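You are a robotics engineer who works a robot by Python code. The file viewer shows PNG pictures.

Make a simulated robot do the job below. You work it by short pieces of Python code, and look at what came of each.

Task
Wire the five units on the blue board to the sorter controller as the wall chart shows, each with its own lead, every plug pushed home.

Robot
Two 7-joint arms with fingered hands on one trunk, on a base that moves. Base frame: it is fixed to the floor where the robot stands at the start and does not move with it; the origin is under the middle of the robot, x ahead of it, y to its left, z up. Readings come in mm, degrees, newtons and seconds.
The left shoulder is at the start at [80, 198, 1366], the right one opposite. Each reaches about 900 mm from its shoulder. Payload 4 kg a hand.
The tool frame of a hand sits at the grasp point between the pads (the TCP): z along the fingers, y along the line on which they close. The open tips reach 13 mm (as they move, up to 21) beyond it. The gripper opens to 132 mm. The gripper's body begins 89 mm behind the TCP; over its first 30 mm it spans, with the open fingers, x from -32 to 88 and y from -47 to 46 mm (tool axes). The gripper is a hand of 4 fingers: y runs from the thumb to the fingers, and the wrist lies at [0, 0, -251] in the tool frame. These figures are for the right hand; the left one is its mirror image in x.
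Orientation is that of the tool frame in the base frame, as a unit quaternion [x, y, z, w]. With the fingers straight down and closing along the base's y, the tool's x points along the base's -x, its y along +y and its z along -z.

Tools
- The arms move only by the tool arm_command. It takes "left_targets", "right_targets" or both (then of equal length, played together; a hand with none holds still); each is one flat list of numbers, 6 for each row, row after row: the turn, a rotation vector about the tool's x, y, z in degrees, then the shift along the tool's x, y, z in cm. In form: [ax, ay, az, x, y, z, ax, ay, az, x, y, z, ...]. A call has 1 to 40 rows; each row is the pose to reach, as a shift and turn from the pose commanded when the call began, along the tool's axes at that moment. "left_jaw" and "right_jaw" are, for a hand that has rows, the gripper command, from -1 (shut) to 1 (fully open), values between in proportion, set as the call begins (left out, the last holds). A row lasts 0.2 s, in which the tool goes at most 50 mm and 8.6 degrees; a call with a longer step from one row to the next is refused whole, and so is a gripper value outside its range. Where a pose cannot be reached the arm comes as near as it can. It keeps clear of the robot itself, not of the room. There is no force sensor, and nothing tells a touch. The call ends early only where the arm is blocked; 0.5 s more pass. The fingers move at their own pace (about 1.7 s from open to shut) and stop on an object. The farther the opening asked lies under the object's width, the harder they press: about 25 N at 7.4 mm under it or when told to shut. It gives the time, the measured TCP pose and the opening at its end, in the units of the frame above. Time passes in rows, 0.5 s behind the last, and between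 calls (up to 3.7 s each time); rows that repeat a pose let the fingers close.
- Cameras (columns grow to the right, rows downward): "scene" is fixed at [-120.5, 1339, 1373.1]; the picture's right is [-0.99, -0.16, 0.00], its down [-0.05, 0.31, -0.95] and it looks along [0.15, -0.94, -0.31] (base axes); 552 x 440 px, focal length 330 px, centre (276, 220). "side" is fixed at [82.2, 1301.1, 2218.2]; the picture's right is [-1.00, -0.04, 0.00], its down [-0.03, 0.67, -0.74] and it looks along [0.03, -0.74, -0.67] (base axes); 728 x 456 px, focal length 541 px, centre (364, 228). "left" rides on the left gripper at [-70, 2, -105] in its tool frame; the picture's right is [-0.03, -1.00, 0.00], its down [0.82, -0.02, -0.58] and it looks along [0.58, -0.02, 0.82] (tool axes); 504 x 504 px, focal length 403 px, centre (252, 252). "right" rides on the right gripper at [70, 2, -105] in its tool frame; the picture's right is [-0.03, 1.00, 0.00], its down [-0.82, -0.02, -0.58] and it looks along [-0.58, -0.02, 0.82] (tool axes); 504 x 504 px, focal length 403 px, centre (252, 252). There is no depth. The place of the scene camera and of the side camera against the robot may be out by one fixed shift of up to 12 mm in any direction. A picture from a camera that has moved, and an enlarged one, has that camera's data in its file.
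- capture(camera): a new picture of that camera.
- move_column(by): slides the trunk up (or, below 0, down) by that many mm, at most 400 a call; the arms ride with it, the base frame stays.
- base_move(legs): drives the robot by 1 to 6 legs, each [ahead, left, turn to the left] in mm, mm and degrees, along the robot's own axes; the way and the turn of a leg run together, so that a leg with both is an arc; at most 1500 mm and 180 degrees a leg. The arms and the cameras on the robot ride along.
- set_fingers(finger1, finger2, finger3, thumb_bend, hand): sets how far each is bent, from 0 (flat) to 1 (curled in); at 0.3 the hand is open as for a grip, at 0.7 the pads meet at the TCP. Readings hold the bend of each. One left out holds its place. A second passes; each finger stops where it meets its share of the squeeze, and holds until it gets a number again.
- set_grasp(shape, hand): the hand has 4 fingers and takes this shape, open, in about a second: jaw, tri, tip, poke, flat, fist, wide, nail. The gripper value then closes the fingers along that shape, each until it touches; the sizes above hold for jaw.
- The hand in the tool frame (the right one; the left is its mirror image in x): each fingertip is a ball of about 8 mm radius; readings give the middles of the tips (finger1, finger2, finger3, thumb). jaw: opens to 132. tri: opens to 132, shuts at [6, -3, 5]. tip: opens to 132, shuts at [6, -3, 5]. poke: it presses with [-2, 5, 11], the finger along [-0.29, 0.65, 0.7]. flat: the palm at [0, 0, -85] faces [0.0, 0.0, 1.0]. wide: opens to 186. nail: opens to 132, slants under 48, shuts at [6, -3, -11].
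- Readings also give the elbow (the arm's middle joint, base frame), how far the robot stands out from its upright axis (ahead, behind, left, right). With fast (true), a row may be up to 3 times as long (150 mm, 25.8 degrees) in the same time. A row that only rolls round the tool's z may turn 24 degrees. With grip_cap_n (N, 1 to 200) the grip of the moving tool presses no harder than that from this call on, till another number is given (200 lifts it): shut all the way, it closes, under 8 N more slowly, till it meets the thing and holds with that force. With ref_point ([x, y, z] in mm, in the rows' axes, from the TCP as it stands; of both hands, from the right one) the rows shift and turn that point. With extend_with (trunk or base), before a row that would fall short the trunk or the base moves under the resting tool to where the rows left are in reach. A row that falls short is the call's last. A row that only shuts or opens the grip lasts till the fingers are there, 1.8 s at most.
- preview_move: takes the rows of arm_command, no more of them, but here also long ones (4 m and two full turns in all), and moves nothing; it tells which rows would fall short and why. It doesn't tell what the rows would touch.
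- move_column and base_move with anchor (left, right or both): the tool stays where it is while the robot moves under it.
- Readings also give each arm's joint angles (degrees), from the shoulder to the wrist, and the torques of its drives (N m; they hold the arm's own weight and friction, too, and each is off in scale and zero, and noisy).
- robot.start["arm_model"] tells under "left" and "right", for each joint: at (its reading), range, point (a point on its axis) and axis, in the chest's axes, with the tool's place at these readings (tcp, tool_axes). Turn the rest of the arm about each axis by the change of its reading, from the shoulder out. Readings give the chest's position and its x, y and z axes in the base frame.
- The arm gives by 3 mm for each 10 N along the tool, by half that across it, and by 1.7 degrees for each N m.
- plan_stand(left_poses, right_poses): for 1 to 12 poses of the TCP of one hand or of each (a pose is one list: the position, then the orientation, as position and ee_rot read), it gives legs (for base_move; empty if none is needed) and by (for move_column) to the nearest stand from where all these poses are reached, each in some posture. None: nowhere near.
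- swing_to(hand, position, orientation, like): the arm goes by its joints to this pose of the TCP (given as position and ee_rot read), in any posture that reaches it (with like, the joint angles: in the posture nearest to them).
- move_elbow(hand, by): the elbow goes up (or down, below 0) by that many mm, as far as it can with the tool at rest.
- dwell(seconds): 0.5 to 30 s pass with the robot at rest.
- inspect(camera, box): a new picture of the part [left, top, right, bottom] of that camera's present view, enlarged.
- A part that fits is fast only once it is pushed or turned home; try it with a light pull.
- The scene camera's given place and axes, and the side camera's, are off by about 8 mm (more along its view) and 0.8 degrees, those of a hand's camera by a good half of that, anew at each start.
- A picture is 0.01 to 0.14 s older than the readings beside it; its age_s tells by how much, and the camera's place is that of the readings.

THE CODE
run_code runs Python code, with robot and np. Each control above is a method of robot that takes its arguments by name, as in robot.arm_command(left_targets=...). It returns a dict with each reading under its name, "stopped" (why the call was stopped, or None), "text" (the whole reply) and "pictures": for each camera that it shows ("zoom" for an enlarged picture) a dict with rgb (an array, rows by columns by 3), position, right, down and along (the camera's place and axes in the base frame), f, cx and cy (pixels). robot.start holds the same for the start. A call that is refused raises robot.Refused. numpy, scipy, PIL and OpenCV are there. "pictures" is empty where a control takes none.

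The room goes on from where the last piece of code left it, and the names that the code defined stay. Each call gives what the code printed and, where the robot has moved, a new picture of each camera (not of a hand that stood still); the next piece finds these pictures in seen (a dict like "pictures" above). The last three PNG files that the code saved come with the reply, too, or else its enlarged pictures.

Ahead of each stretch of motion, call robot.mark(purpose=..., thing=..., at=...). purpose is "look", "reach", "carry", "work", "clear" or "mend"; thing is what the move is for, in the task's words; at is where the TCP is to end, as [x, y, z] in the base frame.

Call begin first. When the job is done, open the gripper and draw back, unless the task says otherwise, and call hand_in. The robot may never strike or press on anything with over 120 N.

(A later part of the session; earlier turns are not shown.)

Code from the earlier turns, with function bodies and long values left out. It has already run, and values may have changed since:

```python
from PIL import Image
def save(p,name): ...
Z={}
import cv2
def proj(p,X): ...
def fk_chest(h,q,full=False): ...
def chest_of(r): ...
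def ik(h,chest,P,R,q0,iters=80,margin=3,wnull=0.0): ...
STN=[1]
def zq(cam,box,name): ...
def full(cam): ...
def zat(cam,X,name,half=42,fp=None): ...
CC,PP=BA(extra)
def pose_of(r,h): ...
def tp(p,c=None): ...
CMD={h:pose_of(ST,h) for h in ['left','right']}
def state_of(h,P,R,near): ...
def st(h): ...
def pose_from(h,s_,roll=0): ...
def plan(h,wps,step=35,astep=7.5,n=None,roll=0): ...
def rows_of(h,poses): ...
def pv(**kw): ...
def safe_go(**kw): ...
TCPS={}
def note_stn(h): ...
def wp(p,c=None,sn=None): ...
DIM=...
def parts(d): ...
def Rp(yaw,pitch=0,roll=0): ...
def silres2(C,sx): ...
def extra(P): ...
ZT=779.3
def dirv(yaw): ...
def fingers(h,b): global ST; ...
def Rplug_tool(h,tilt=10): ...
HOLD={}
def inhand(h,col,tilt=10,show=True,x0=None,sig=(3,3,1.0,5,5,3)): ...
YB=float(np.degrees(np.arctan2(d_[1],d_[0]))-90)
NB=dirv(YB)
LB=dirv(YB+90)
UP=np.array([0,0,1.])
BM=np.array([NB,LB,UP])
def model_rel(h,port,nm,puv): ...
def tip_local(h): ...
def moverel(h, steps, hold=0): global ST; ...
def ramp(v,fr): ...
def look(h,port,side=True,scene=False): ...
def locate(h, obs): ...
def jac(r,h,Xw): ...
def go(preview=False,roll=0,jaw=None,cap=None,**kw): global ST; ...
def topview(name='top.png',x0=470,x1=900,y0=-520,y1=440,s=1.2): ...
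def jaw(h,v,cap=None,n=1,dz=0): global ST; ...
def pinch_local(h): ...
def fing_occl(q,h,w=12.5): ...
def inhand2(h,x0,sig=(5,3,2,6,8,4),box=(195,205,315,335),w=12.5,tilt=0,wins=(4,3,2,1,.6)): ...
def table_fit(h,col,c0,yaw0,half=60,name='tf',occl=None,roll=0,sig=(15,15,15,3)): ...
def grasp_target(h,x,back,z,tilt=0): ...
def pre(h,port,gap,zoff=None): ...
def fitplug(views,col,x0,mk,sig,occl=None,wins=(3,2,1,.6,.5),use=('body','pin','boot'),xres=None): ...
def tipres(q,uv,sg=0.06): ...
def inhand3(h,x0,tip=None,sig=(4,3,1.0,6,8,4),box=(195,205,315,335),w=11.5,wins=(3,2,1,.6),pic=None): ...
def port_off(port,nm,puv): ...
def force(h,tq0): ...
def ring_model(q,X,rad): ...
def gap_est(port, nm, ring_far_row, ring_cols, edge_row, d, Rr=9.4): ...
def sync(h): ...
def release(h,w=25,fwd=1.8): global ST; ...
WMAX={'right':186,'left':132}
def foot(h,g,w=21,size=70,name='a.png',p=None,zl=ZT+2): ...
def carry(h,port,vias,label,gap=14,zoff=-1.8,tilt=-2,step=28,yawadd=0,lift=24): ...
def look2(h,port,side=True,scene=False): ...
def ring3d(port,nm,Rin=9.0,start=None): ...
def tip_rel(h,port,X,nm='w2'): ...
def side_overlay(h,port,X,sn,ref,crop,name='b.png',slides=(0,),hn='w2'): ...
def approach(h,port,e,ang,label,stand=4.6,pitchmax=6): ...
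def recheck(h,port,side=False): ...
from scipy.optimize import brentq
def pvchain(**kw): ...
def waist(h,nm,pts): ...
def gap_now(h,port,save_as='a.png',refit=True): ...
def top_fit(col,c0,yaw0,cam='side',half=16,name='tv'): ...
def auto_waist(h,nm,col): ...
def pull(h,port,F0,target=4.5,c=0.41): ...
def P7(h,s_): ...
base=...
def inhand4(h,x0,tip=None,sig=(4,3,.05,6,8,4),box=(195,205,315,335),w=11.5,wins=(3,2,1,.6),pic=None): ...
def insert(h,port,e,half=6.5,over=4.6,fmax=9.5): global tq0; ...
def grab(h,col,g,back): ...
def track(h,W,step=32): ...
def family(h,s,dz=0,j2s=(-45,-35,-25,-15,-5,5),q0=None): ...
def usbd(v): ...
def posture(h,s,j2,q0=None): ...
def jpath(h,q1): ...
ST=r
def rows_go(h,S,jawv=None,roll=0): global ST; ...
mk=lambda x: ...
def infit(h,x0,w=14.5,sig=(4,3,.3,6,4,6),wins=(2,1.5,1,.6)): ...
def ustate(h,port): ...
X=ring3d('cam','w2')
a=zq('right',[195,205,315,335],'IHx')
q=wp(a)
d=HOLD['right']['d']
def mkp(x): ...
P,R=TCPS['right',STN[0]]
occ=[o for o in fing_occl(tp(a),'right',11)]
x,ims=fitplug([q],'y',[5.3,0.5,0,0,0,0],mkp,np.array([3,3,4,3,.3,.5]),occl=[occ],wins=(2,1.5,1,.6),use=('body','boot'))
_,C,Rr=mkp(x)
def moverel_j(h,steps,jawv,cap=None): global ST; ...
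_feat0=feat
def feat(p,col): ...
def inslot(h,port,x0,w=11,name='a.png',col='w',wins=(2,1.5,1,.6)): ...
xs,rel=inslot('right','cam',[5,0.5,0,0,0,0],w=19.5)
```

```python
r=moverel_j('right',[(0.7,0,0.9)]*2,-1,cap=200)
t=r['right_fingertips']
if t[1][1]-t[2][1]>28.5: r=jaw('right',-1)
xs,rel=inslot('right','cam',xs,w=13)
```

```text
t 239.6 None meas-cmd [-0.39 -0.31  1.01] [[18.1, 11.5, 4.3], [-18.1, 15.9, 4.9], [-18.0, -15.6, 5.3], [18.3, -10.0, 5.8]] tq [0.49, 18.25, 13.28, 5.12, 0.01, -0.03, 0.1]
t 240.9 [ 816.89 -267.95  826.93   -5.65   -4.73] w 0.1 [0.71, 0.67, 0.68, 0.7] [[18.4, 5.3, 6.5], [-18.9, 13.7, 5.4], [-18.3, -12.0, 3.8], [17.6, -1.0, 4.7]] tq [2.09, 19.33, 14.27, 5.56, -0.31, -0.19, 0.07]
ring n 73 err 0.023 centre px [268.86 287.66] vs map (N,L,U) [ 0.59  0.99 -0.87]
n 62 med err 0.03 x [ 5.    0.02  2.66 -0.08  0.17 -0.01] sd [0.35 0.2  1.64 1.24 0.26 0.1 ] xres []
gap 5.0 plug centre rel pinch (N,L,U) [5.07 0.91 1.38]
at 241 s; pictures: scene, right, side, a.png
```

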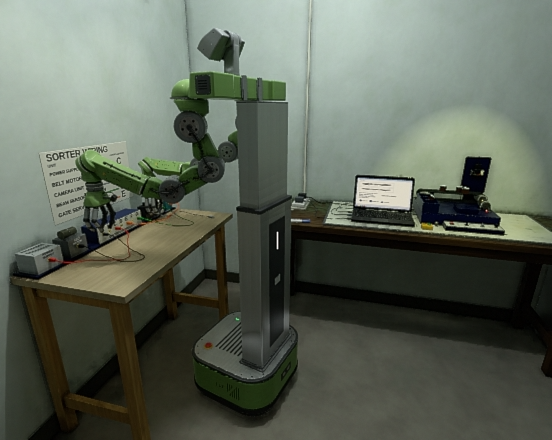

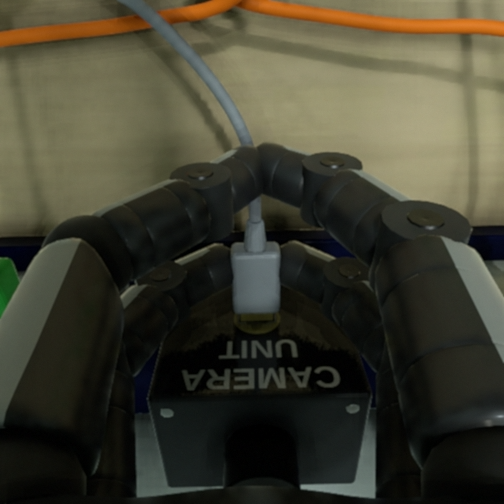

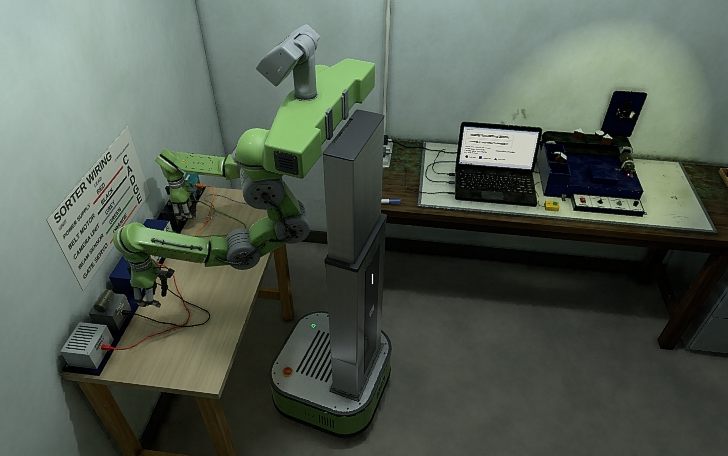

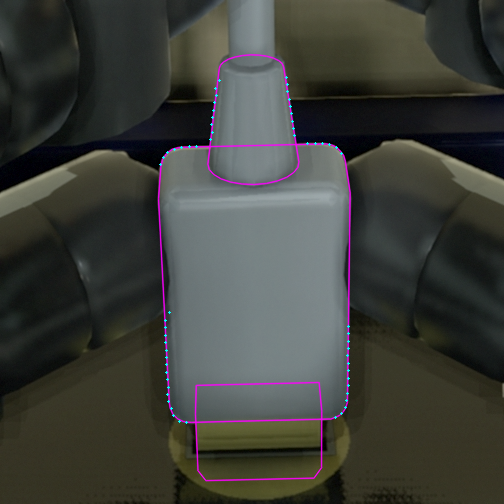

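```python
robot.mark(purpose='work',thing='grey lead plug into the camera unit',at=[round(v) for v in CMD['right'][0]+5*NB])
tq0=np.array([0.6,18.0,13.3,5.05,0,0,0.08])
r=moverel('right',[(2.4,0,0),(4.9,0,0),(7.4,0,0),(9.8,0,0)]); FL=force('right',tq0)
xs,rel=inslot('right','cam',[0.6,0,1.5,0,0,0],w=13,wins=(3,2,1.5,1,.6))
```

```text
t 242.8 stopped None meas-cmd (N,L,U) [-5.69  0.16 -0.34] tips [[-18.9, 13.7, 5.4], [-18.3, -12.0, 3.8]] tq [2.22, 24.76, 18.09, 7.8, -0.28, -2.09, 0.08]
force by hand (N,L,U) [11.35 -0.7   0.39]
ring n 57 err 0.027 centre px [272.49 283.78] vs map (N,L,U) [-0.03  1.38 -0.43]
n 65 med err 0.04 x [ 0.95 -0.29  4.98  0.19 -0.1  -0.05] sd [0.29 0.2  2.12 1.27 0.26 0.09] xres []
gap 0.95 plug centre rel pinch (N,L,U) [3.73 0.81 2.05]
at 243 s; pictures: scene, right, side, a.png
```

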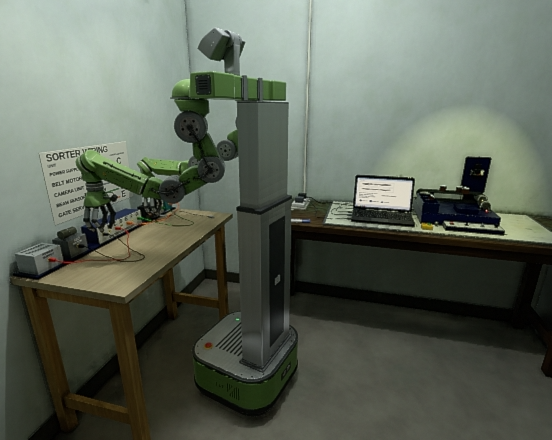

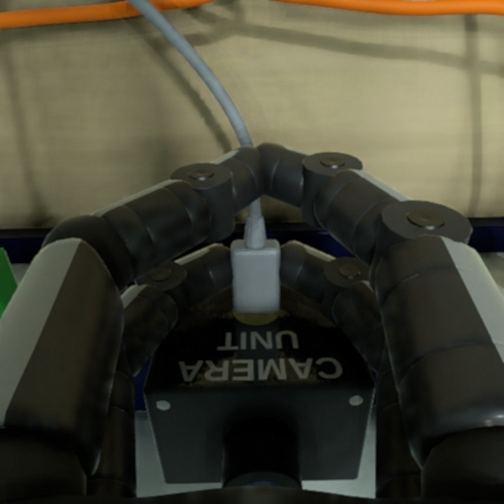

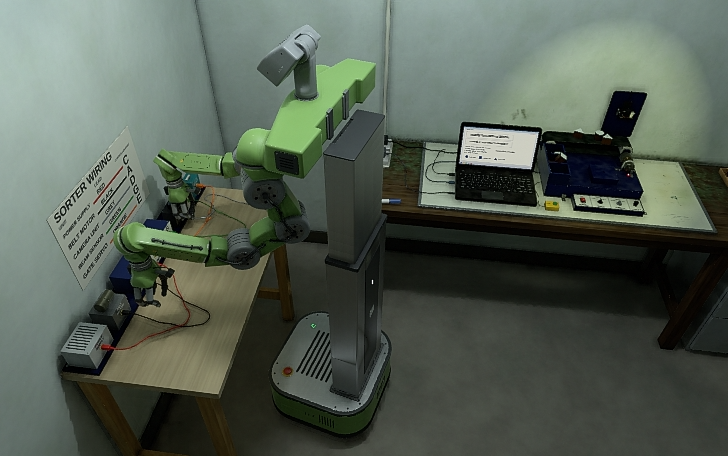

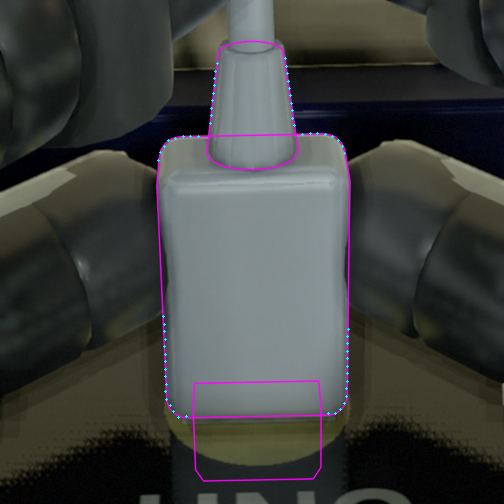

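```python
def edge_gap(h,port):
    # front top edge of the body against the ring, straight from the picture
    q=wp(Z['w2']); X=ring3d(port,'w2'); d=HOLD[h]['d']; f=feat(Z['w2'],'w')
    def row(g): return proj(q,parts(d)['body']@Rp(YB).T+X-NB*(g+d['L']/2))[:,1].max()
    r0=int(row(0)); u=int(proj(q,X)[0]); col=f[r0-90:r0+15,u-60:u+60].mean(1); gr=-np.gradient(col); j=gr.argmax()
    j=j+(gr[j-1]-gr[j+1])/(2*(gr[j-1]-2*gr[j]+gr[j+1])); g=brentq(lambda g_:row(g_)-(r0-90+j+.5),-5,15); print('EDGE GAP',round(g,2))
    im=Z['w2']['rgb'].astype(float); Image.fromarray(np.clip((im/255)**.6*420,0,255).astype(np.uint8)).save('b.png'); return g
edge_gap('right','cam')
r=moverel('right',[(1,0,0),(2,0,0)]); FL=force('right',tq0)
xs,rel=inslot('right','cam',xs,w=13); edge_gap('right','cam')
```

```text
ring n 57 err 0.027 centre px [272.49 283.78] vs map (N,L,U) [-0.03  1.38 -0.43]
EDGE GAP 1.57
t 243.3 stopped None meas-cmd (N,L,U) [-7.37  0.2  -0.22] tips [[-18.9, 13.7, 5.4], [-18.3, -12.0, 3.8]] tq [2.6, 25.8, 19.03, 8.31, -0.33, -2.64, 0.14]
force by hand (N,L,U) [14.29 -0.83 -0.34]
ring n 55 err 0.029 centre px [276.16 285.36] vs map (N,L,U) [-0.14  1.31 -0.3 ]
n 65 med err 0.04 x [ 0.56 -0.72  5.96 -0.73 -0.21 -0.05] sd [0.28 0.2  2.19 1.25 0.26 0.09] xres []
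gap 0.56 plug centre rel pinch (N,L,U) [3.74 0.74 1.8 ]
ring n 55 err 0.029 centre px [276.16 285.36] vs map (N,L,U) [-0.14  1.31 -0.3 ]
EDGE GAP 1.38
at 243 s; pictures: scene, side, a.png, b.png
```

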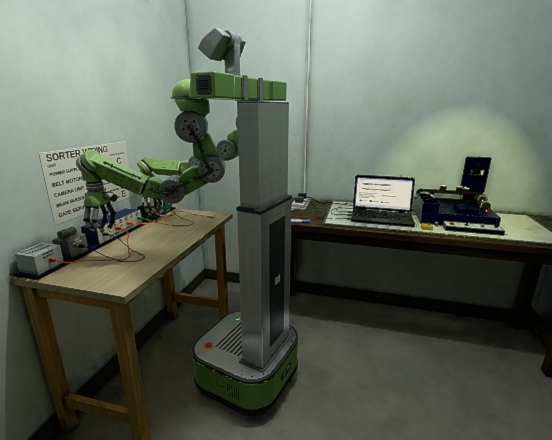

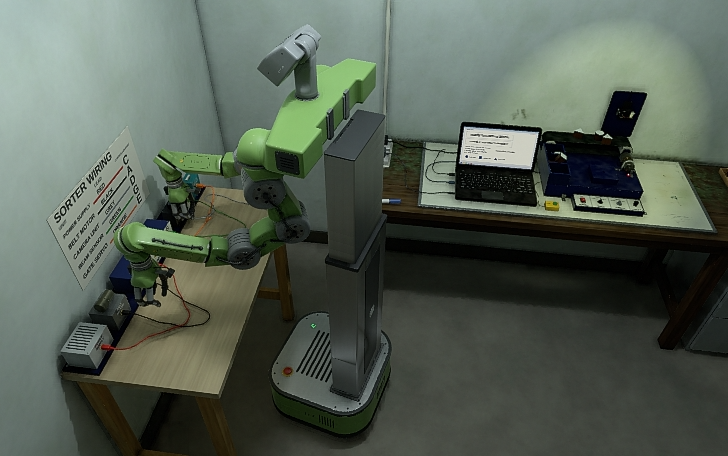

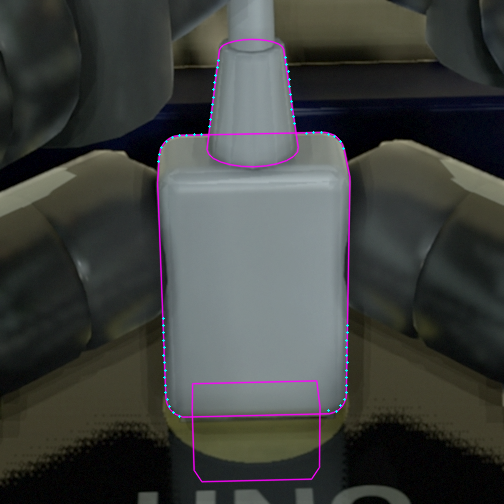

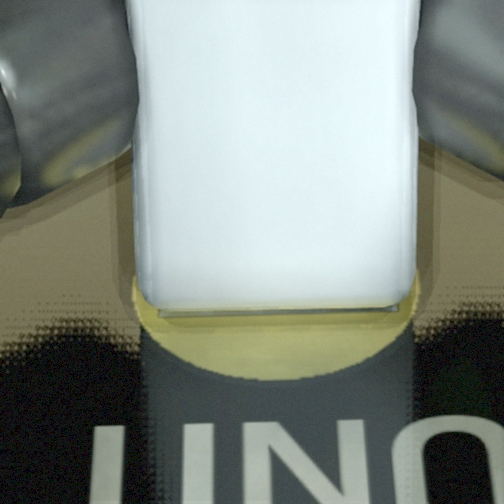

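```python
X=ring3d('cam','w2')
full('side'); full('scene'); zat('side',PP['cam']-20*NB,'d5',14); zat('scene',PP['cam']-20*NB,'s5',14)
side_overlay('right','cam',X,'d5',None,(240,140,480,290),name='b.png')
side_overlay('right','cam',X,'s5',('cam',(231,208)),(180,150,420,270),name='c.png')
```

```text
ring n 55 err 0.029 centre px [276.16 285.36] vs map (N,L,U) [-0.14  1.31 -0.3 ]
at 243 s; pictures: b.png, c.png
```

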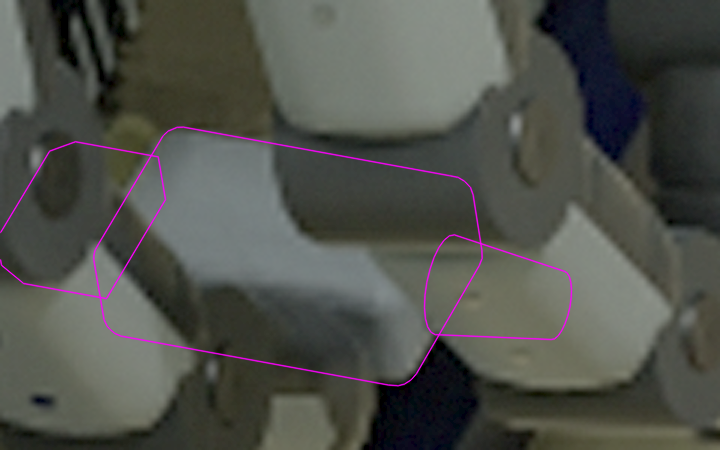

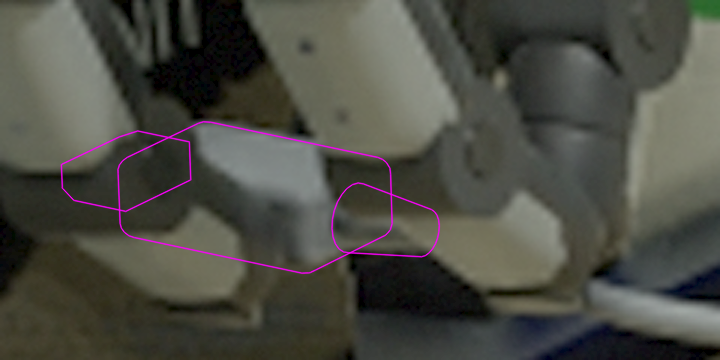

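```python
r=moverel('right',[(0.2,0,.8),(0.4,0,1.6)]); FL=force('right',tq0)
xs,rel=inslot('right','cam',[0.5,-.3,2,0,0,0],w=13); edge_gap('right','cam')
```

```text
t 244.1 stopped None meas-cmd (N,L,U) [-6.7   0.41 -1.61] tips [[-18.9, 13.7, 5.4], [-18.3, -12.0, 3.8]] tq [1.44, 28.22, 20.35, 9.0, -0.24, -3.07, 0.13]
force by hand (N,L,U) [17.3  -0.16 -0.14]
ring n 52 err 0.024 centre px [282.97 284.19] vs map (N,L,U) [ 0.93  1.69 -1.54]
n 61 med err 0.04 x [ 0.66 -0.53  2.98 -0.22  0.02 -0.06] sd [0.33 0.21 2.22 1.42 0.26 0.09] xres []
gap 0.66 plug centre rel pinch (N,L,U) [3.56 0.75 1.4 ]
ring n 52 err 0.024 centre px [282.97 284.19] vs map (N,L,U) [ 0.93  1.69 -1.54]
EDGE GAP 0.88
at 244 s; pictures: scene, side, a.png, b.png
```

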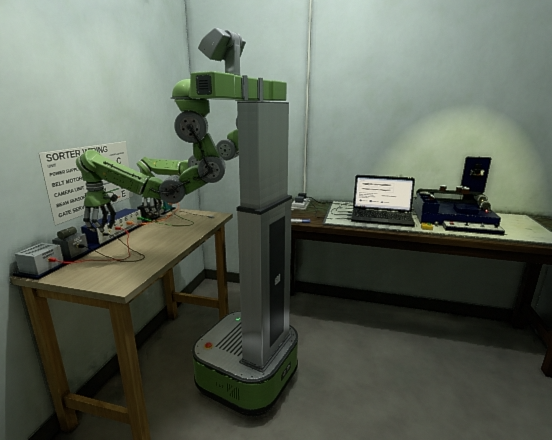

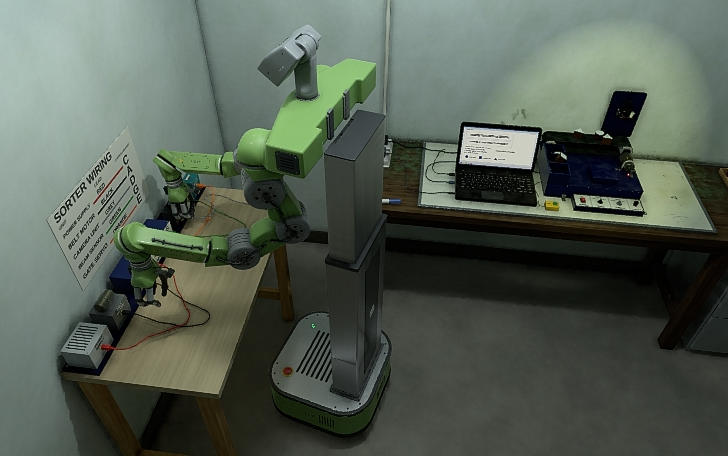

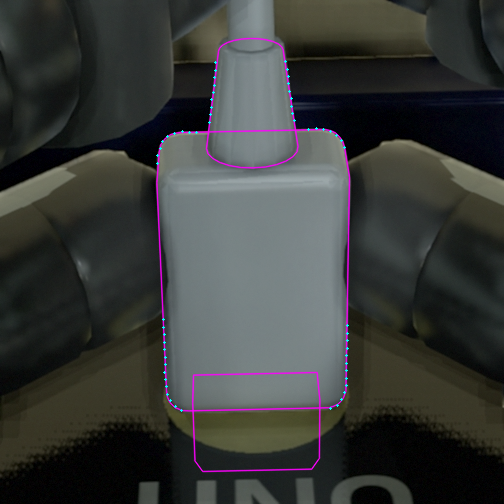

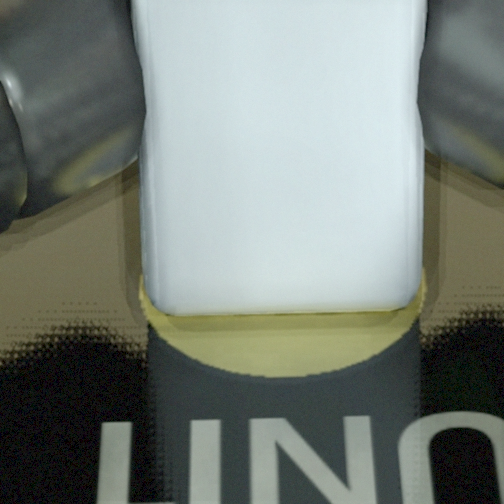

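```python
n=9.8
r=moverel('right',[(-n*f,0,-2.4*f) for f in(.45,.85,.97,1)]); F=force('right',tq0)
xs,rel=inslot('right','cam',[0.6,-.3,1,0,0,0],w=13); edge_gap('right','cam')
```

```text
t 245.2 stopped None meas-cmd (N,L,U) [1.81 0.66 1.21] tips [[-18.9, 13.7, 5.4], [-17.5, -13.6, 3.7]] tq [-0.34, 18.61, 13.85, 5.13, 0.14, 0.63, -0.01]
force by hand (N,L,U) [-3.18  0.52  3.4 ]
ring n 42 err 0.022 centre px [271.86 286.02] vs map (N,L,U) [ 1.72  1.31 -2.52]
n 61 med err 0.03 x [ 0.77 -0.59  1.58 -0.2   0.11  0.07] sd [0.33 0.2  1.85 1.31 0.26 0.09] xres []
gap 0.77 plug centre rel pinch (N,L,U) [5.44 0.61 0.27]
ring n 42 err 0.022 centre px [271.86 286.02] vs map (N,L,U) [ 1.72  1.31 -2.52]
EDGE GAP 0.68
at 245 s; pictures: scene, side, a.png, b.png
```

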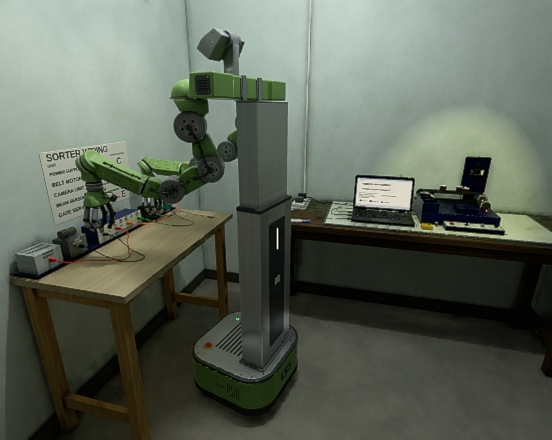

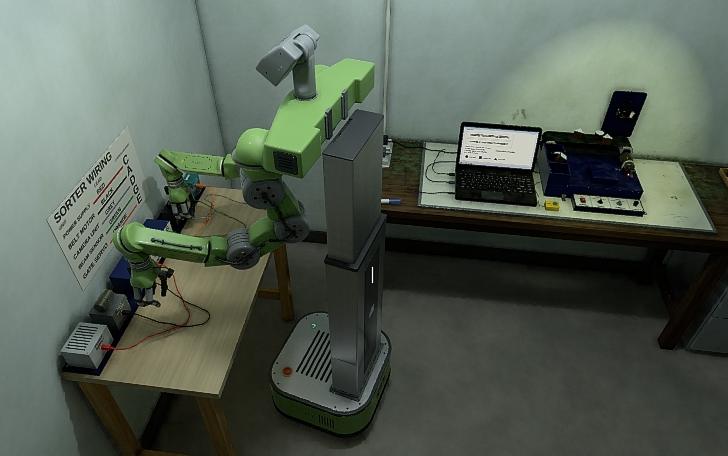

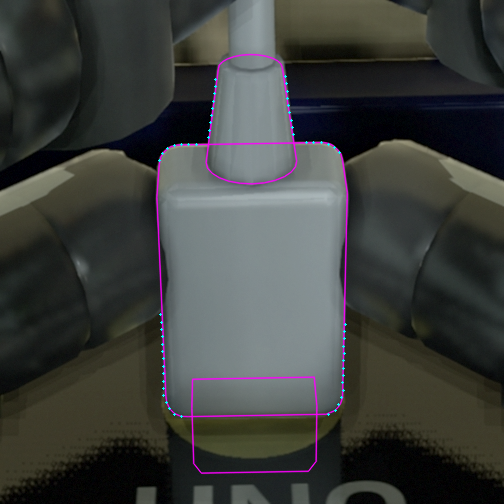

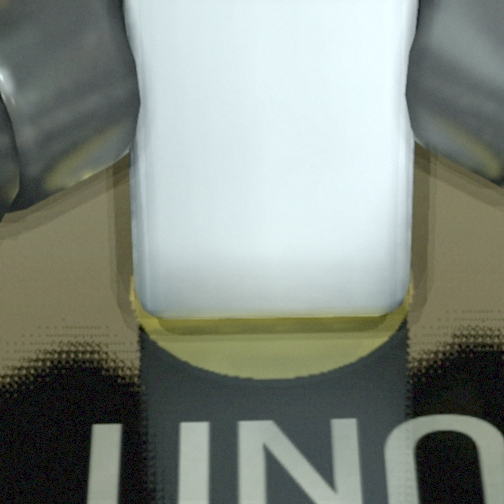

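```python
r=moverel('right',[(-1.2,0,-.2),(-2.0,0,-.4)]); F=force('right',tq0)
xs,rel=inslot('right','cam',xs,w=13); edge_gap('right','cam')
topview('c.png')
```

```text
t 245.7 stopped None meas-cmd (N,L,U) [3.53 0.71 2.09] tips [[-18.9, 13.7, 5.4], [-17.5, -13.6, 3.7]] tq [-0.4, 17.14, 12.59, 4.76, 0.19, 1.23, -0.02]
force by hand (N,L,U) [-6.61  0.53  4.25]
ring n 47 err 0.022 centre px [270.18 285.78] vs map (N,L,U) [ 1.26  1.24 -1.89]
n 59 med err 0.03 x [ 0.88 -1.05 -0.29 -0.79  0.16 -0.03] sd [0.33 0.21 1.42 1.14 0.26 0.09] xres []
gap 0.88 plug centre rel pinch (N,L,U) [5.16 0.51 1.01]
ring n 47 err 0.022 centre px [270.18 285.78] vs map (N,L,U) [ 1.26  1.24 -1.89]
EDGE GAP 0.56
at 246 s; pictures: scene, side, a.png, b.png, c.png
```

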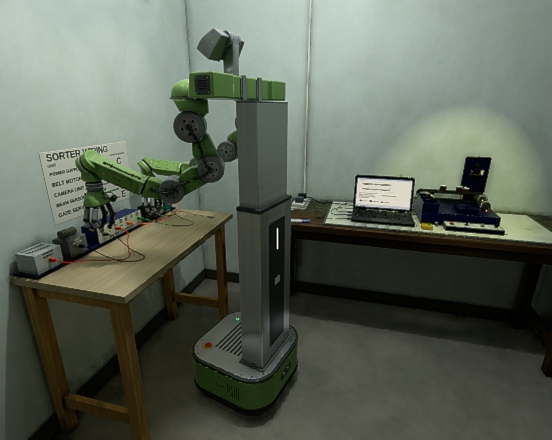

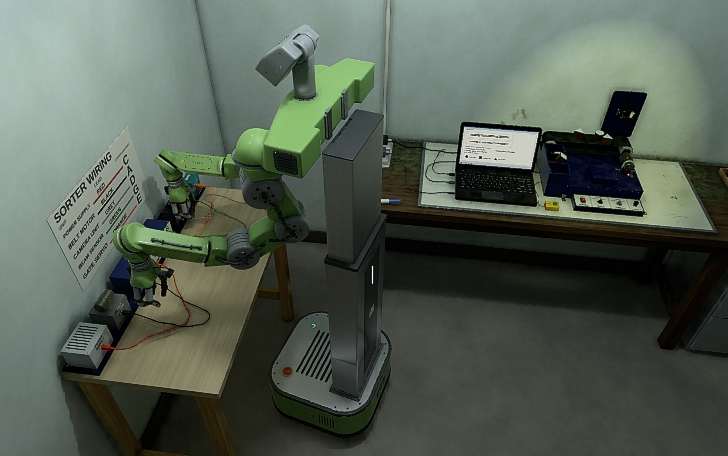

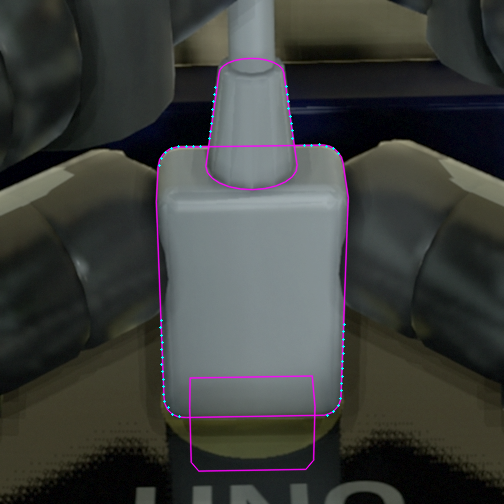

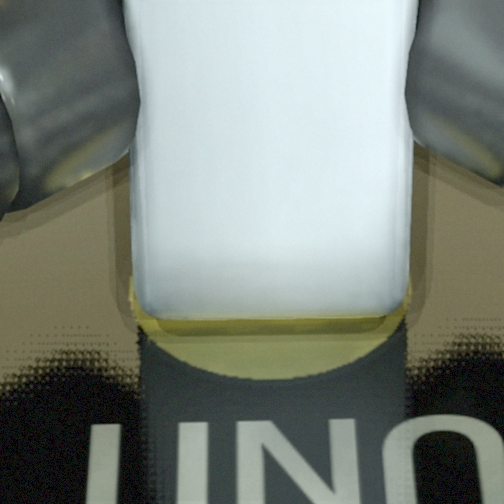

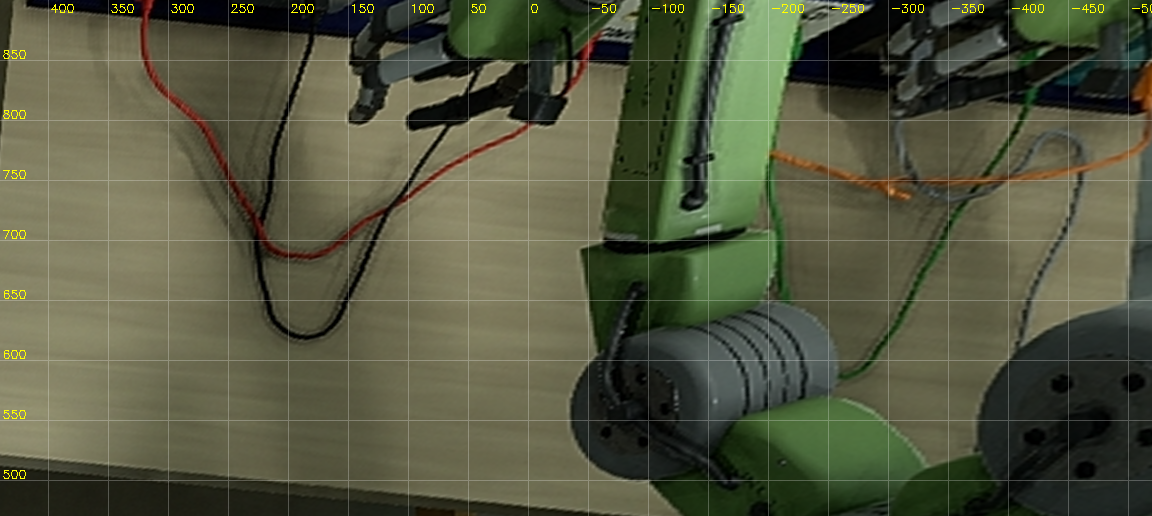

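```python
full('side'); save(zat('side',[710,-380,795],'t1',42),'a.png')
full('scene'); save(zat('scene',[570,-390,785],'t2',16),'b.png')
save(zat('scene',[720,-360,800],'t3',22),'c.png')
```

```text
at 246 s; pictures: a.png, b.png, c.png
```

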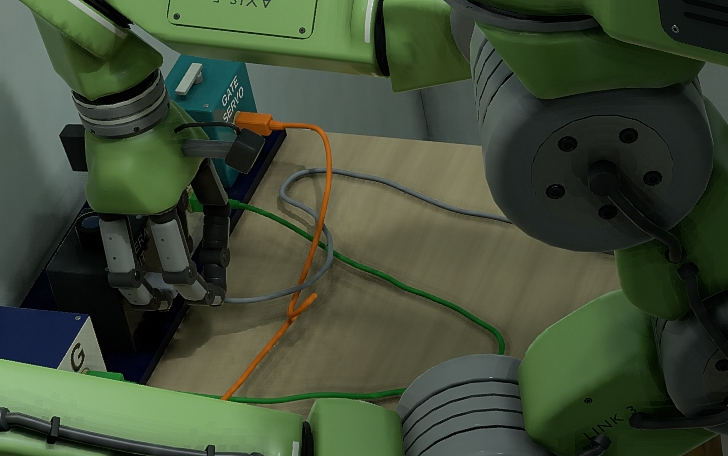

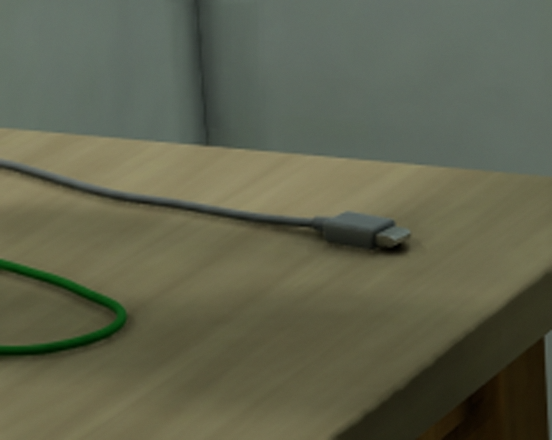

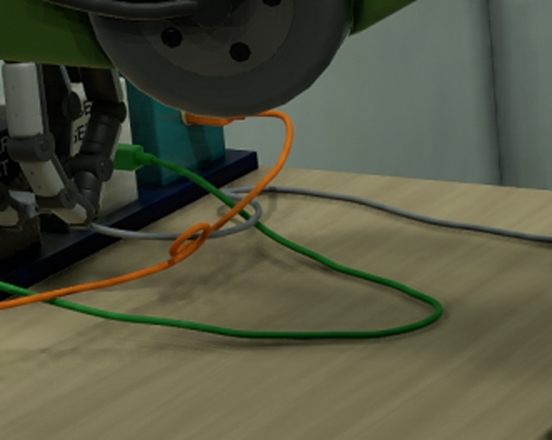

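```python
y2=top_fit('y',(543,-385),172,cam='scene',half=12); print(y2)
print(ST['right_joint angles'],ST['right_elbow'])
ch=chest_of(ST); s0=st('right'); up=[s0[0]-12,s0[1],s0[2]+38,s0[3],s0[4]]
for dj2 in (0,5,10,15):
    q=np.array(ST['right_joint angles']); q,ep,er=ik('right',ch,*pose_from('right',np.array(up)),q)
    if dj2: q=posture('right',up,q[1]+dj2,q)
    z0=(ch[1]@fk_chest('right',q,True)[2][3]+ch[0])[2]; qs_=q.copy()
    for t in np.linspace(0,1,30)[1:]:
        s_=(1-t)*np.array(up)+t*np.array([y2[0]+4.5,y2[1],812,y2[2],-5.5]); q,ep,er=ik('right',ch,*pose_from('right',s_),q)
    print(dj2,qs_.round(0),'elbow z',z0.round(0),'  y2',q.round(0),round(ep,1),fk_chest('right',q,True)[2][2].round(0))
```

```text
n 59 med err 0.18 x [ 530.57 -384.7   168.6 ] sd [0.14 0.13 0.59] xres []
[ 530.57 -384.7   168.6 ]
[-16.6, 37.6, 14.0, 42.6, 138.5, 122.3, 51.0] [512.9, -257.5, 1099.2]
0 [-17.  31.  23.  48. 130. 135.  43.] elbow z 1095.0   y2 [   8.  -42.   69.   73.  143.  116. -145.] 0.0 [ -32. -181. -125.]
5 [-17.  36.  10.  58. 127. 139.  40.] elbow z 1082.0   y2 [   8.  -32.   51.   87.  138.  125. -150.] 0.0 [ -10. -185. -142.]
10 [-17.  41.  -1.  65. 125. 141.  38.] elbow z 1076.0   y2 [   8.  -22.   32.  100.  132.  133. -155.] 0.0 [  17. -189. -156.]
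15 [-17.  46. -11.  71. 125. 142.  37.] elbow z 1074.0   y2 [   8.   -5.    2.  118.  126.  142. -161.] 0.0 [  64. -195. -167.]
at 246 s; pictures: tv.png
```

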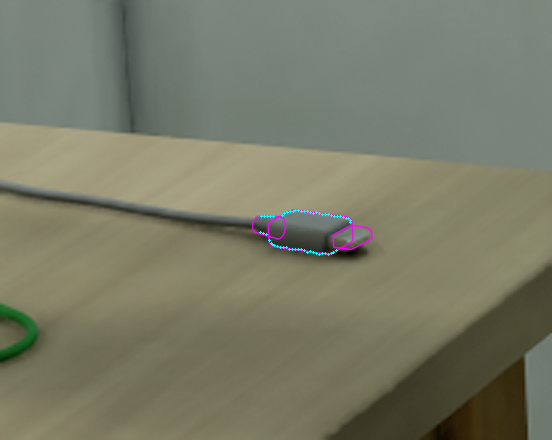

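```python
robot.mark(purpose='clear',thing='grey lead plug in the camera unit',at=[round(v) for v in CMD['right'][0]+[-10,0,38]])
r=release('right',w=27,fwd=3.0)
s0=st('right')
r=safe_go(right=dict(wps=[[s0[0]-2,s0[1],s0[2]+12,s0[3],s0[4]],[s0[0]-14,s0[1],s0[2]+42,s0[3],s0[4]]],step=16))
hv=[*(np.array([y2[0]+1.5,y2[1]+1,820])-4.5*dirv(y2[2])),169,-5.5]
robot.mark(purpose='reach',thing='grey lead, second plug',at=[round(v) for v in pose_from('right',np.array(hv))[0]])
r=robot.move_elbow(hand='right',by=-14); ST=r; STN[0]+=1; print(r['stopped'],r['right_joint angles'],r['right_elbow'],state_of('right',*pose_of(r,'right'),-5),st('right'))
W=[[740,-295,885,25,-4.5],[620,-355,875,100,-5],[548,-382,845,155,-5.5],hv]
track('right',W); pv(right=dict(wps=W,step=32,astep=8))
```

```text
t 246.8 w 28.3 [[17.5, 20.8, 5.7], [-18.9, 21.7, 5.3], [-17.9, -21.5, 5.7], [18.0, -22.6, 4.7]] tq [0.31, 18.05, 13.39, 5.42, -0.06, -0.01, 0.05]
3 rows t 247.9 stopped None
right meas [ 806.51 -269.05  869.01   -5.74   -4.48] cmd [ 806.61 -268.08  866.66   -5.51   -4.59] q [-16.6, 30.6, 24.4, 47.2, 129.5, 135.5, 42.5] tq [0.1, 17.86, 13.61, 5.0, 0.03, 0.0, 0.11] 
  w 27.5 wide [[17.8, 22.5, 6.5], [-18.9, 21.7, 5.3], [-17.9, -21.5, 5.7], [18.6, -20.3, 5.3]]
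None [-16.7, 31.2, 23.6, 48.7, 127.8, 138.0, 40.8] [500.3, -254.5, 1093.4] [ 806.8  -268.85  869.38   -5.74   -4.59] [ 806.61 -268.08  866.66   -5.51   -4.59]
0 [-16.  29.  26.  49. 127. 139.  36.] 0.1 0.0
5 [-12.   4.  53.  53. 116. 149. -13.] 0.0 0.0
10 [ -7. -13.  67.  56. 119. 143. -49.] 0.0 0.0
15 [ -2. -28.  75.  61. 126. 135. -84.] 0.0 0.0
20 [   4.  -40.   79.   67.  135.  125. -118.] 0.0 0.0
25 [   8.  -46.   78.   68.  143.  116. -144.] 0.0 0.0
24 rows | OK
at 249 s; pictures: scene, right, side
```

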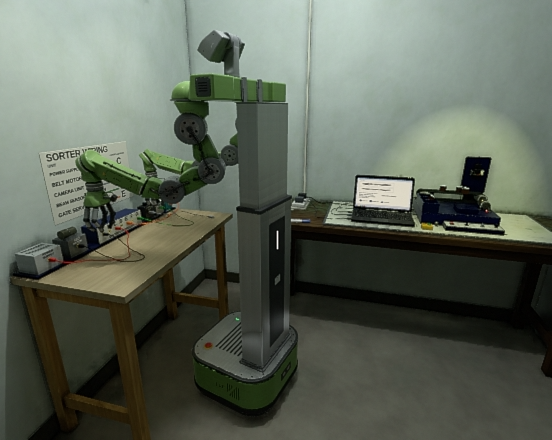

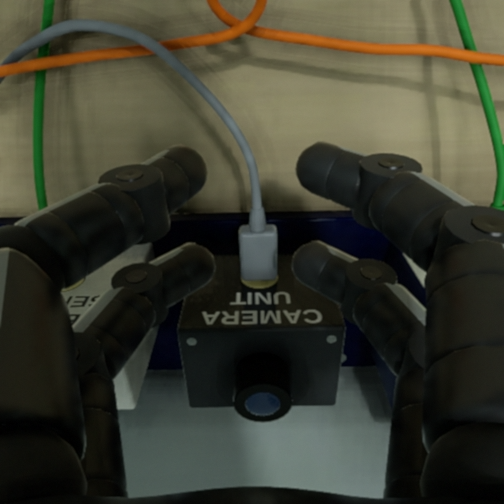

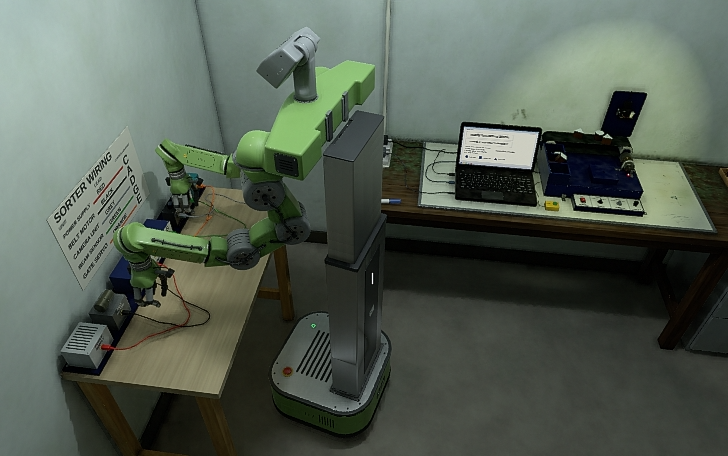

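```python
r=base([[-30,0,-4]])
W=[[715,-322,882,25,-4.5],[620,-360,872,100,-5],[548,-382,845,155,-5.5],hv]
track('right',W); pv(right=dict(wps=W,step=32,astep=8))
poses,_=plan('right',W,step=32,astep=8); rw=np.array(rows_of('right',poses)).reshape(-1,6); print(rw[-3:].round(1), np.abs(np.diff(rw[:,:3],axis=0)).max())
```

```text
250.1 None [218.4, -22.8, -23.2] [216.5, -19.9, 1302.7] [753.54 203.14 923.92 349.67   0.37] [ 758.85 -295.07  870.91   -9.75   -4.48]
0 [-16.  30.  25.  48. 127. 139.  36.] 0.0 0.0
5 [-13.  15.  44.  49. 120. 144.  -8.] 0.0 0.0
10 [-10.   1.  57.  50. 121. 140. -46.] 0.0 0.0
15 [ -6. -13.  67.  54. 126. 133. -81.] 0.0 0.0
20 [  -1.  -26.   73.   59.  134.  126. -117.] 0.0 0.0
25 [   2.  -33.   73.   60.  142.  117. -143.] 0.0 0.0
25 rows | OK
[[  14.9    0.1 -170.5   16.   -12.6    4.8]
 [  15.4   -0.  -175.8   16.3  -12.6    5.9]
 [  15.6   -0.  -178.1   16.5  -12.6    6.4]] 7.583400000000001
at 250 s; pictures: scene, right, left, side
```

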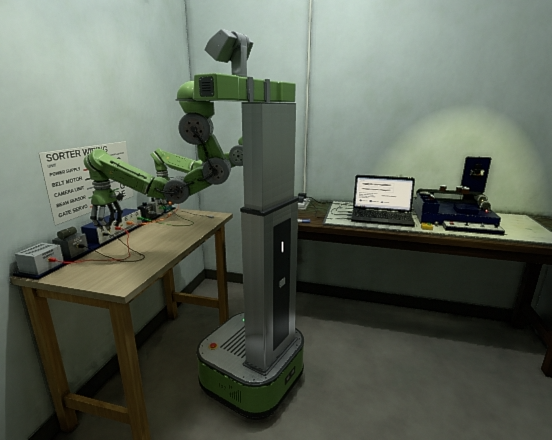

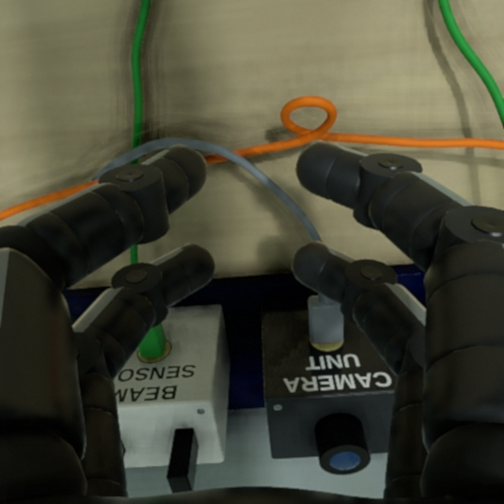

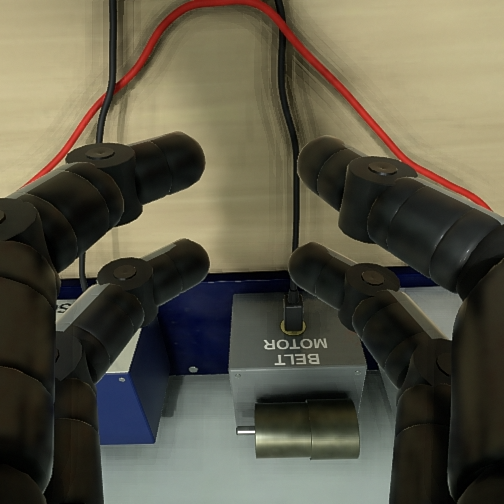

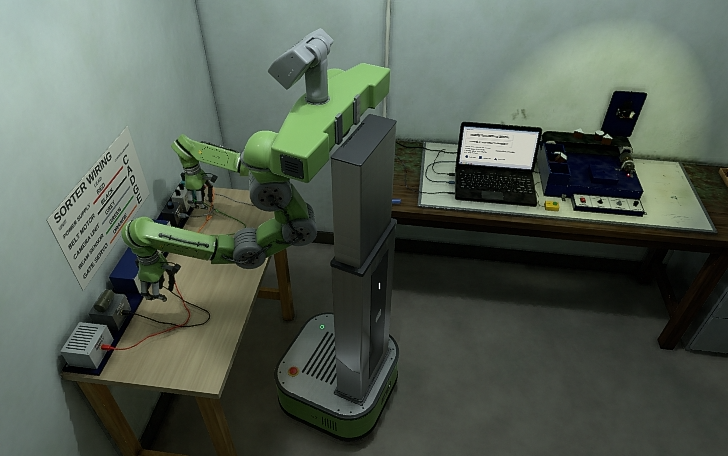

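```python
r=safe_go(right=dict(wps=W,step=32,astep=8))
note_stn('right'); full('right')
save(zat('right',[y2[0],y2[1],ZT+6],'g4',85),'a.png')
```

```text
25 rows t 255.6 stopped None
right meas [ 538.43 -386.03  817.42  169.07   -5.43] cmd [ 536.48 -384.59  820.    169.     -5.5 ] q [2.3, -32.2, 71.5, 61.4, 141.8, 117.4, -143.7] tq [-0.24, 6.4, 12.83, 5.36, -0.06, 0.03, 0.11] 
  w 27.5 wide [[17.8, 22.5, 6.5], [-18.9, 21.7, 5.3], [-17.9, -21.5, 5.7], [18.6, -20.3, 5.3]]
at 256 s; pictures: scene, right, side, a.png
```

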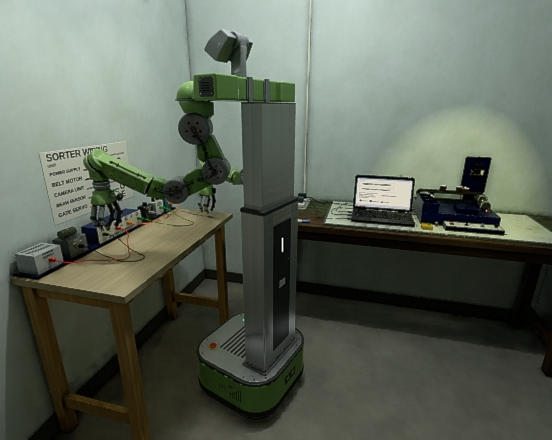

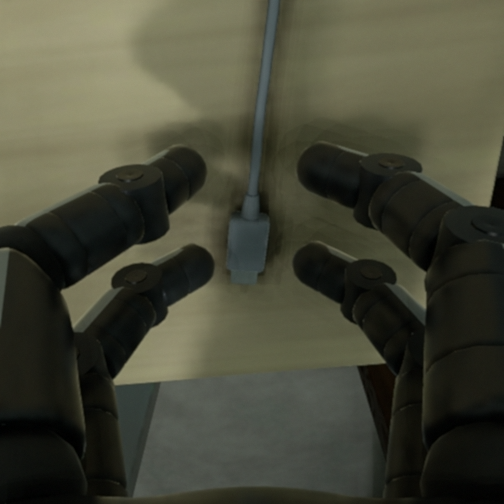

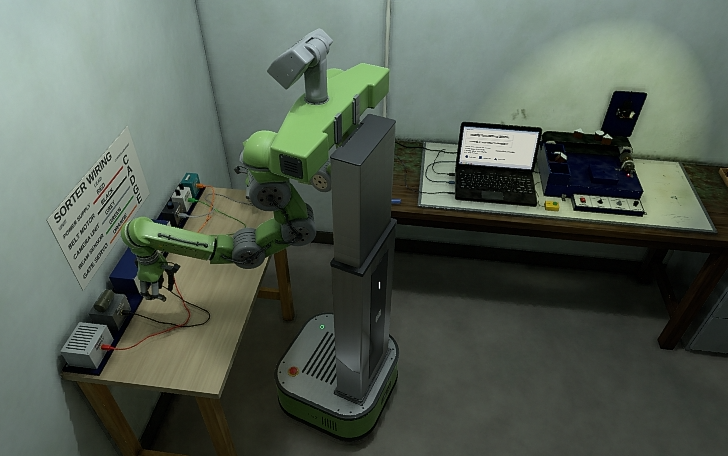

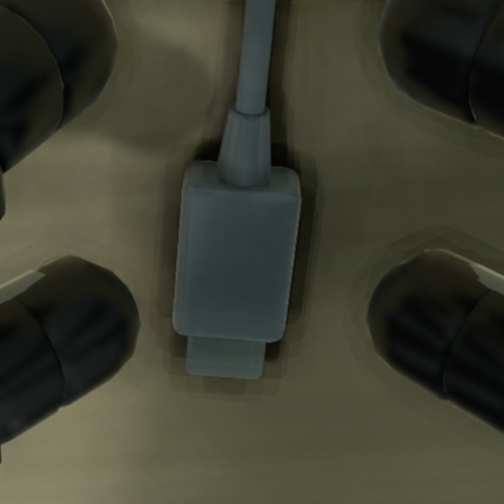

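```python
def usb_table(h,c0,yaw0,half=60,w=21.5,nm='tf',zc=None):
    a=zat(h,[c0[0],c0[1],ZT+6],nm,half); q=wp(a); d=dict(DIM['usb']); k=.1; d.update(L=d['L']+2*k,W=d['W']+2*k,H=d['H']+2*k,pw=d['pw']+2*k,ph=d['ph']+2*k,b0=d['b0']+k,b1=d['b1']+k)
    zc=zc or ZT+4.85+0.5
    mk=lambda x:(d,np.array([x[0],x[1],x[3]]),Rp(x[2]))
    x,ims=fitplug([q],'y',[c0[0],c0[1],yaw0,zc],mk,np.array([15,15,15,.05]),occl=[fing_occl(tp(a),h,w)],wins=(5,4,3,2,1,.6))
    Image.fromarray(ims[0]).save('tf.png'); return x
x=usb_table('right',(533,-382),165,nm='tfA'); xA=x
g=grasp_target('right',x,4.8,790,tilt=-5.5); print(g)
```

```text
n 126 med err 0.03 x [ 530.74 -382.23  162.55  784.64] sd [0.07 0.03 0.12 0.05] xres []
target [ 533.57 -381.98  790.  ] cmd-meas [-1.75  1.69  0.  ]
[np.float64(533.5659366976915), np.float64(-381.9795438997864), np.float64(790.0), np.float64(162.55006936953316), -5.5]
at 256 s; pictures: tf.png
```

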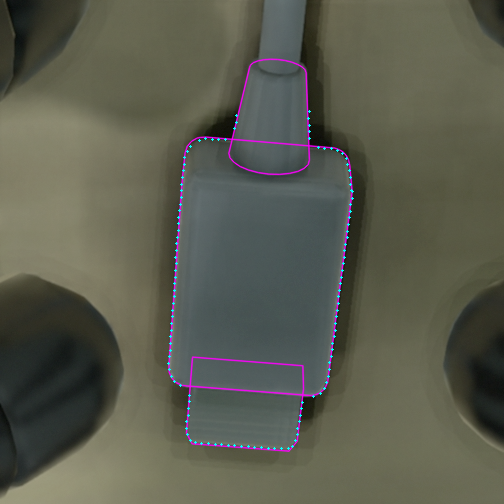

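```python
g[2]=789.4
s0=st('right'); W=[[g[0]+.5,g[1]-.4,803,g[3]+1,-5.5],g]
r=safe_go(right=dict(wps=W,step=9,astep=3),jaw={'right':-1+2*23.5/WMAX['right']})
note_stn('right'); x=usb_table('right',xA[:2],xA[2],w=19.5,half=65)
P,R=TCPS['right',STN[0]]; pn=P+R@pinch_local('right'); dd=np.array([x[0],x[1],0])-pn; print('plug ahead',dd@dirv(x[2]),'to +y',dd@dirv(x[2]-90), state_of('right',P,R,163))
```

```text
6 rows t 257.2 stopped None
right meas [ 534.52 -382.04  790.18  162.74   -5.56] cmd [ 533.57 -381.98  789.4   162.55   -5.5 ] q [1.9, -31.4, 66.4, 62.3, 144.1, 112.2, -134.4] tq [1.09, 6.23, 11.1, 4.08, 0.03, -0.04, 0.02] 
  w 24.1 wide [[18.2, 20.6, 5.1], [-18.1, 19.5, 5.1], [-17.8, -18.8, 5.3], [17.8, -20.1, 4.7]]
n 135 med err 0.06 x [ 530.03 -382.23  162.33  784.65] sd [0.07 0.03 0.11 0.05] xres []
plug ahead 3.709997292838665 to +y -1.438845413512947 [ 534.01 -381.98  789.5   162.77   -5.51]
at 257 s; pictures: scene, right, side, tf.png
```

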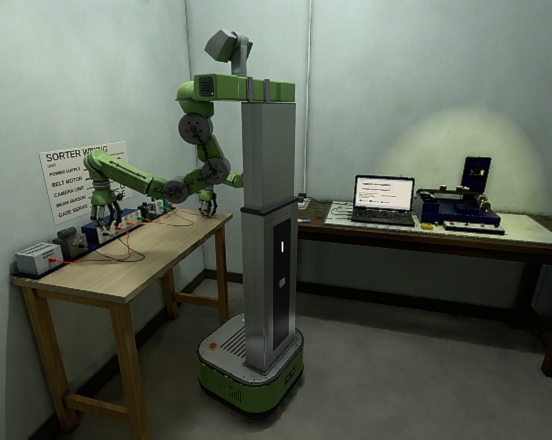

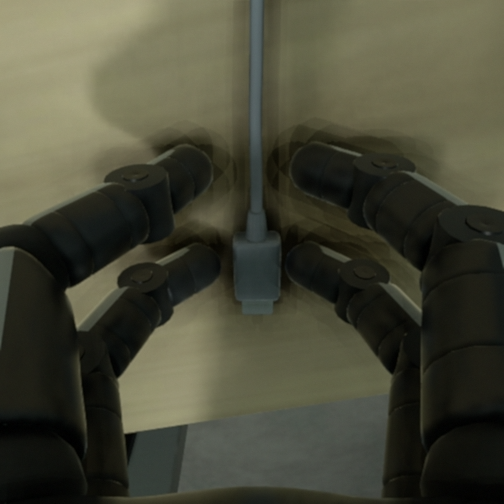

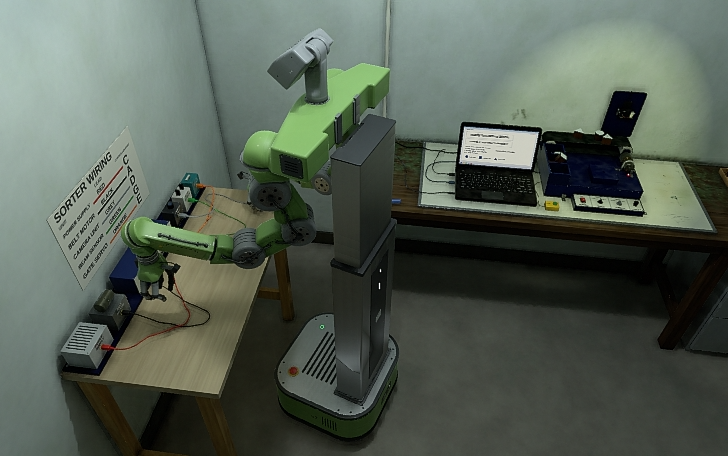

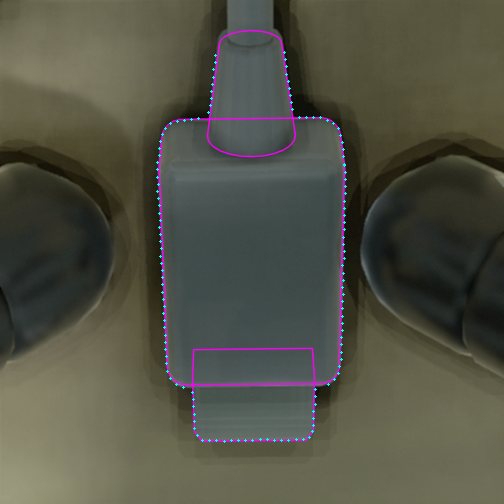

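```python
HOLD['right']=dict(col='y',d=DIM['usb'])
x=infit('right',[4,1.2,-2.6,0,5.5,0],w=19.5,sig=(4,3,.05,6,.3,.5))
full('scene'); P,R=TCPS['right',STN[0]]; pn=P+R@pinch_local('right')
a=zat('scene',pn,'s6',12); im=a['rgb'].astype(float); Image.fromarray(np.clip((im/255)**.7*400,0,255).astype(np.uint8)).save('a.png')
print('hand force', force('right',np.array([0.3,6.5,12.5,5.3,0,0,0.08])))
```

```text
n 133 med err 0.04 x [ 2.75  1.4  -2.61 -0.41  5.11 -0.24  0.03] sd [0.08 0.03 0.05 0.13 0.26 0.43 0.02] xres []
force by hand (N,L,U) [ 0.37 -0.13 -3.69]
hand force [ 0.37 -0.13 -3.69]
at 257 s; pictures: ih.png, a.png
```

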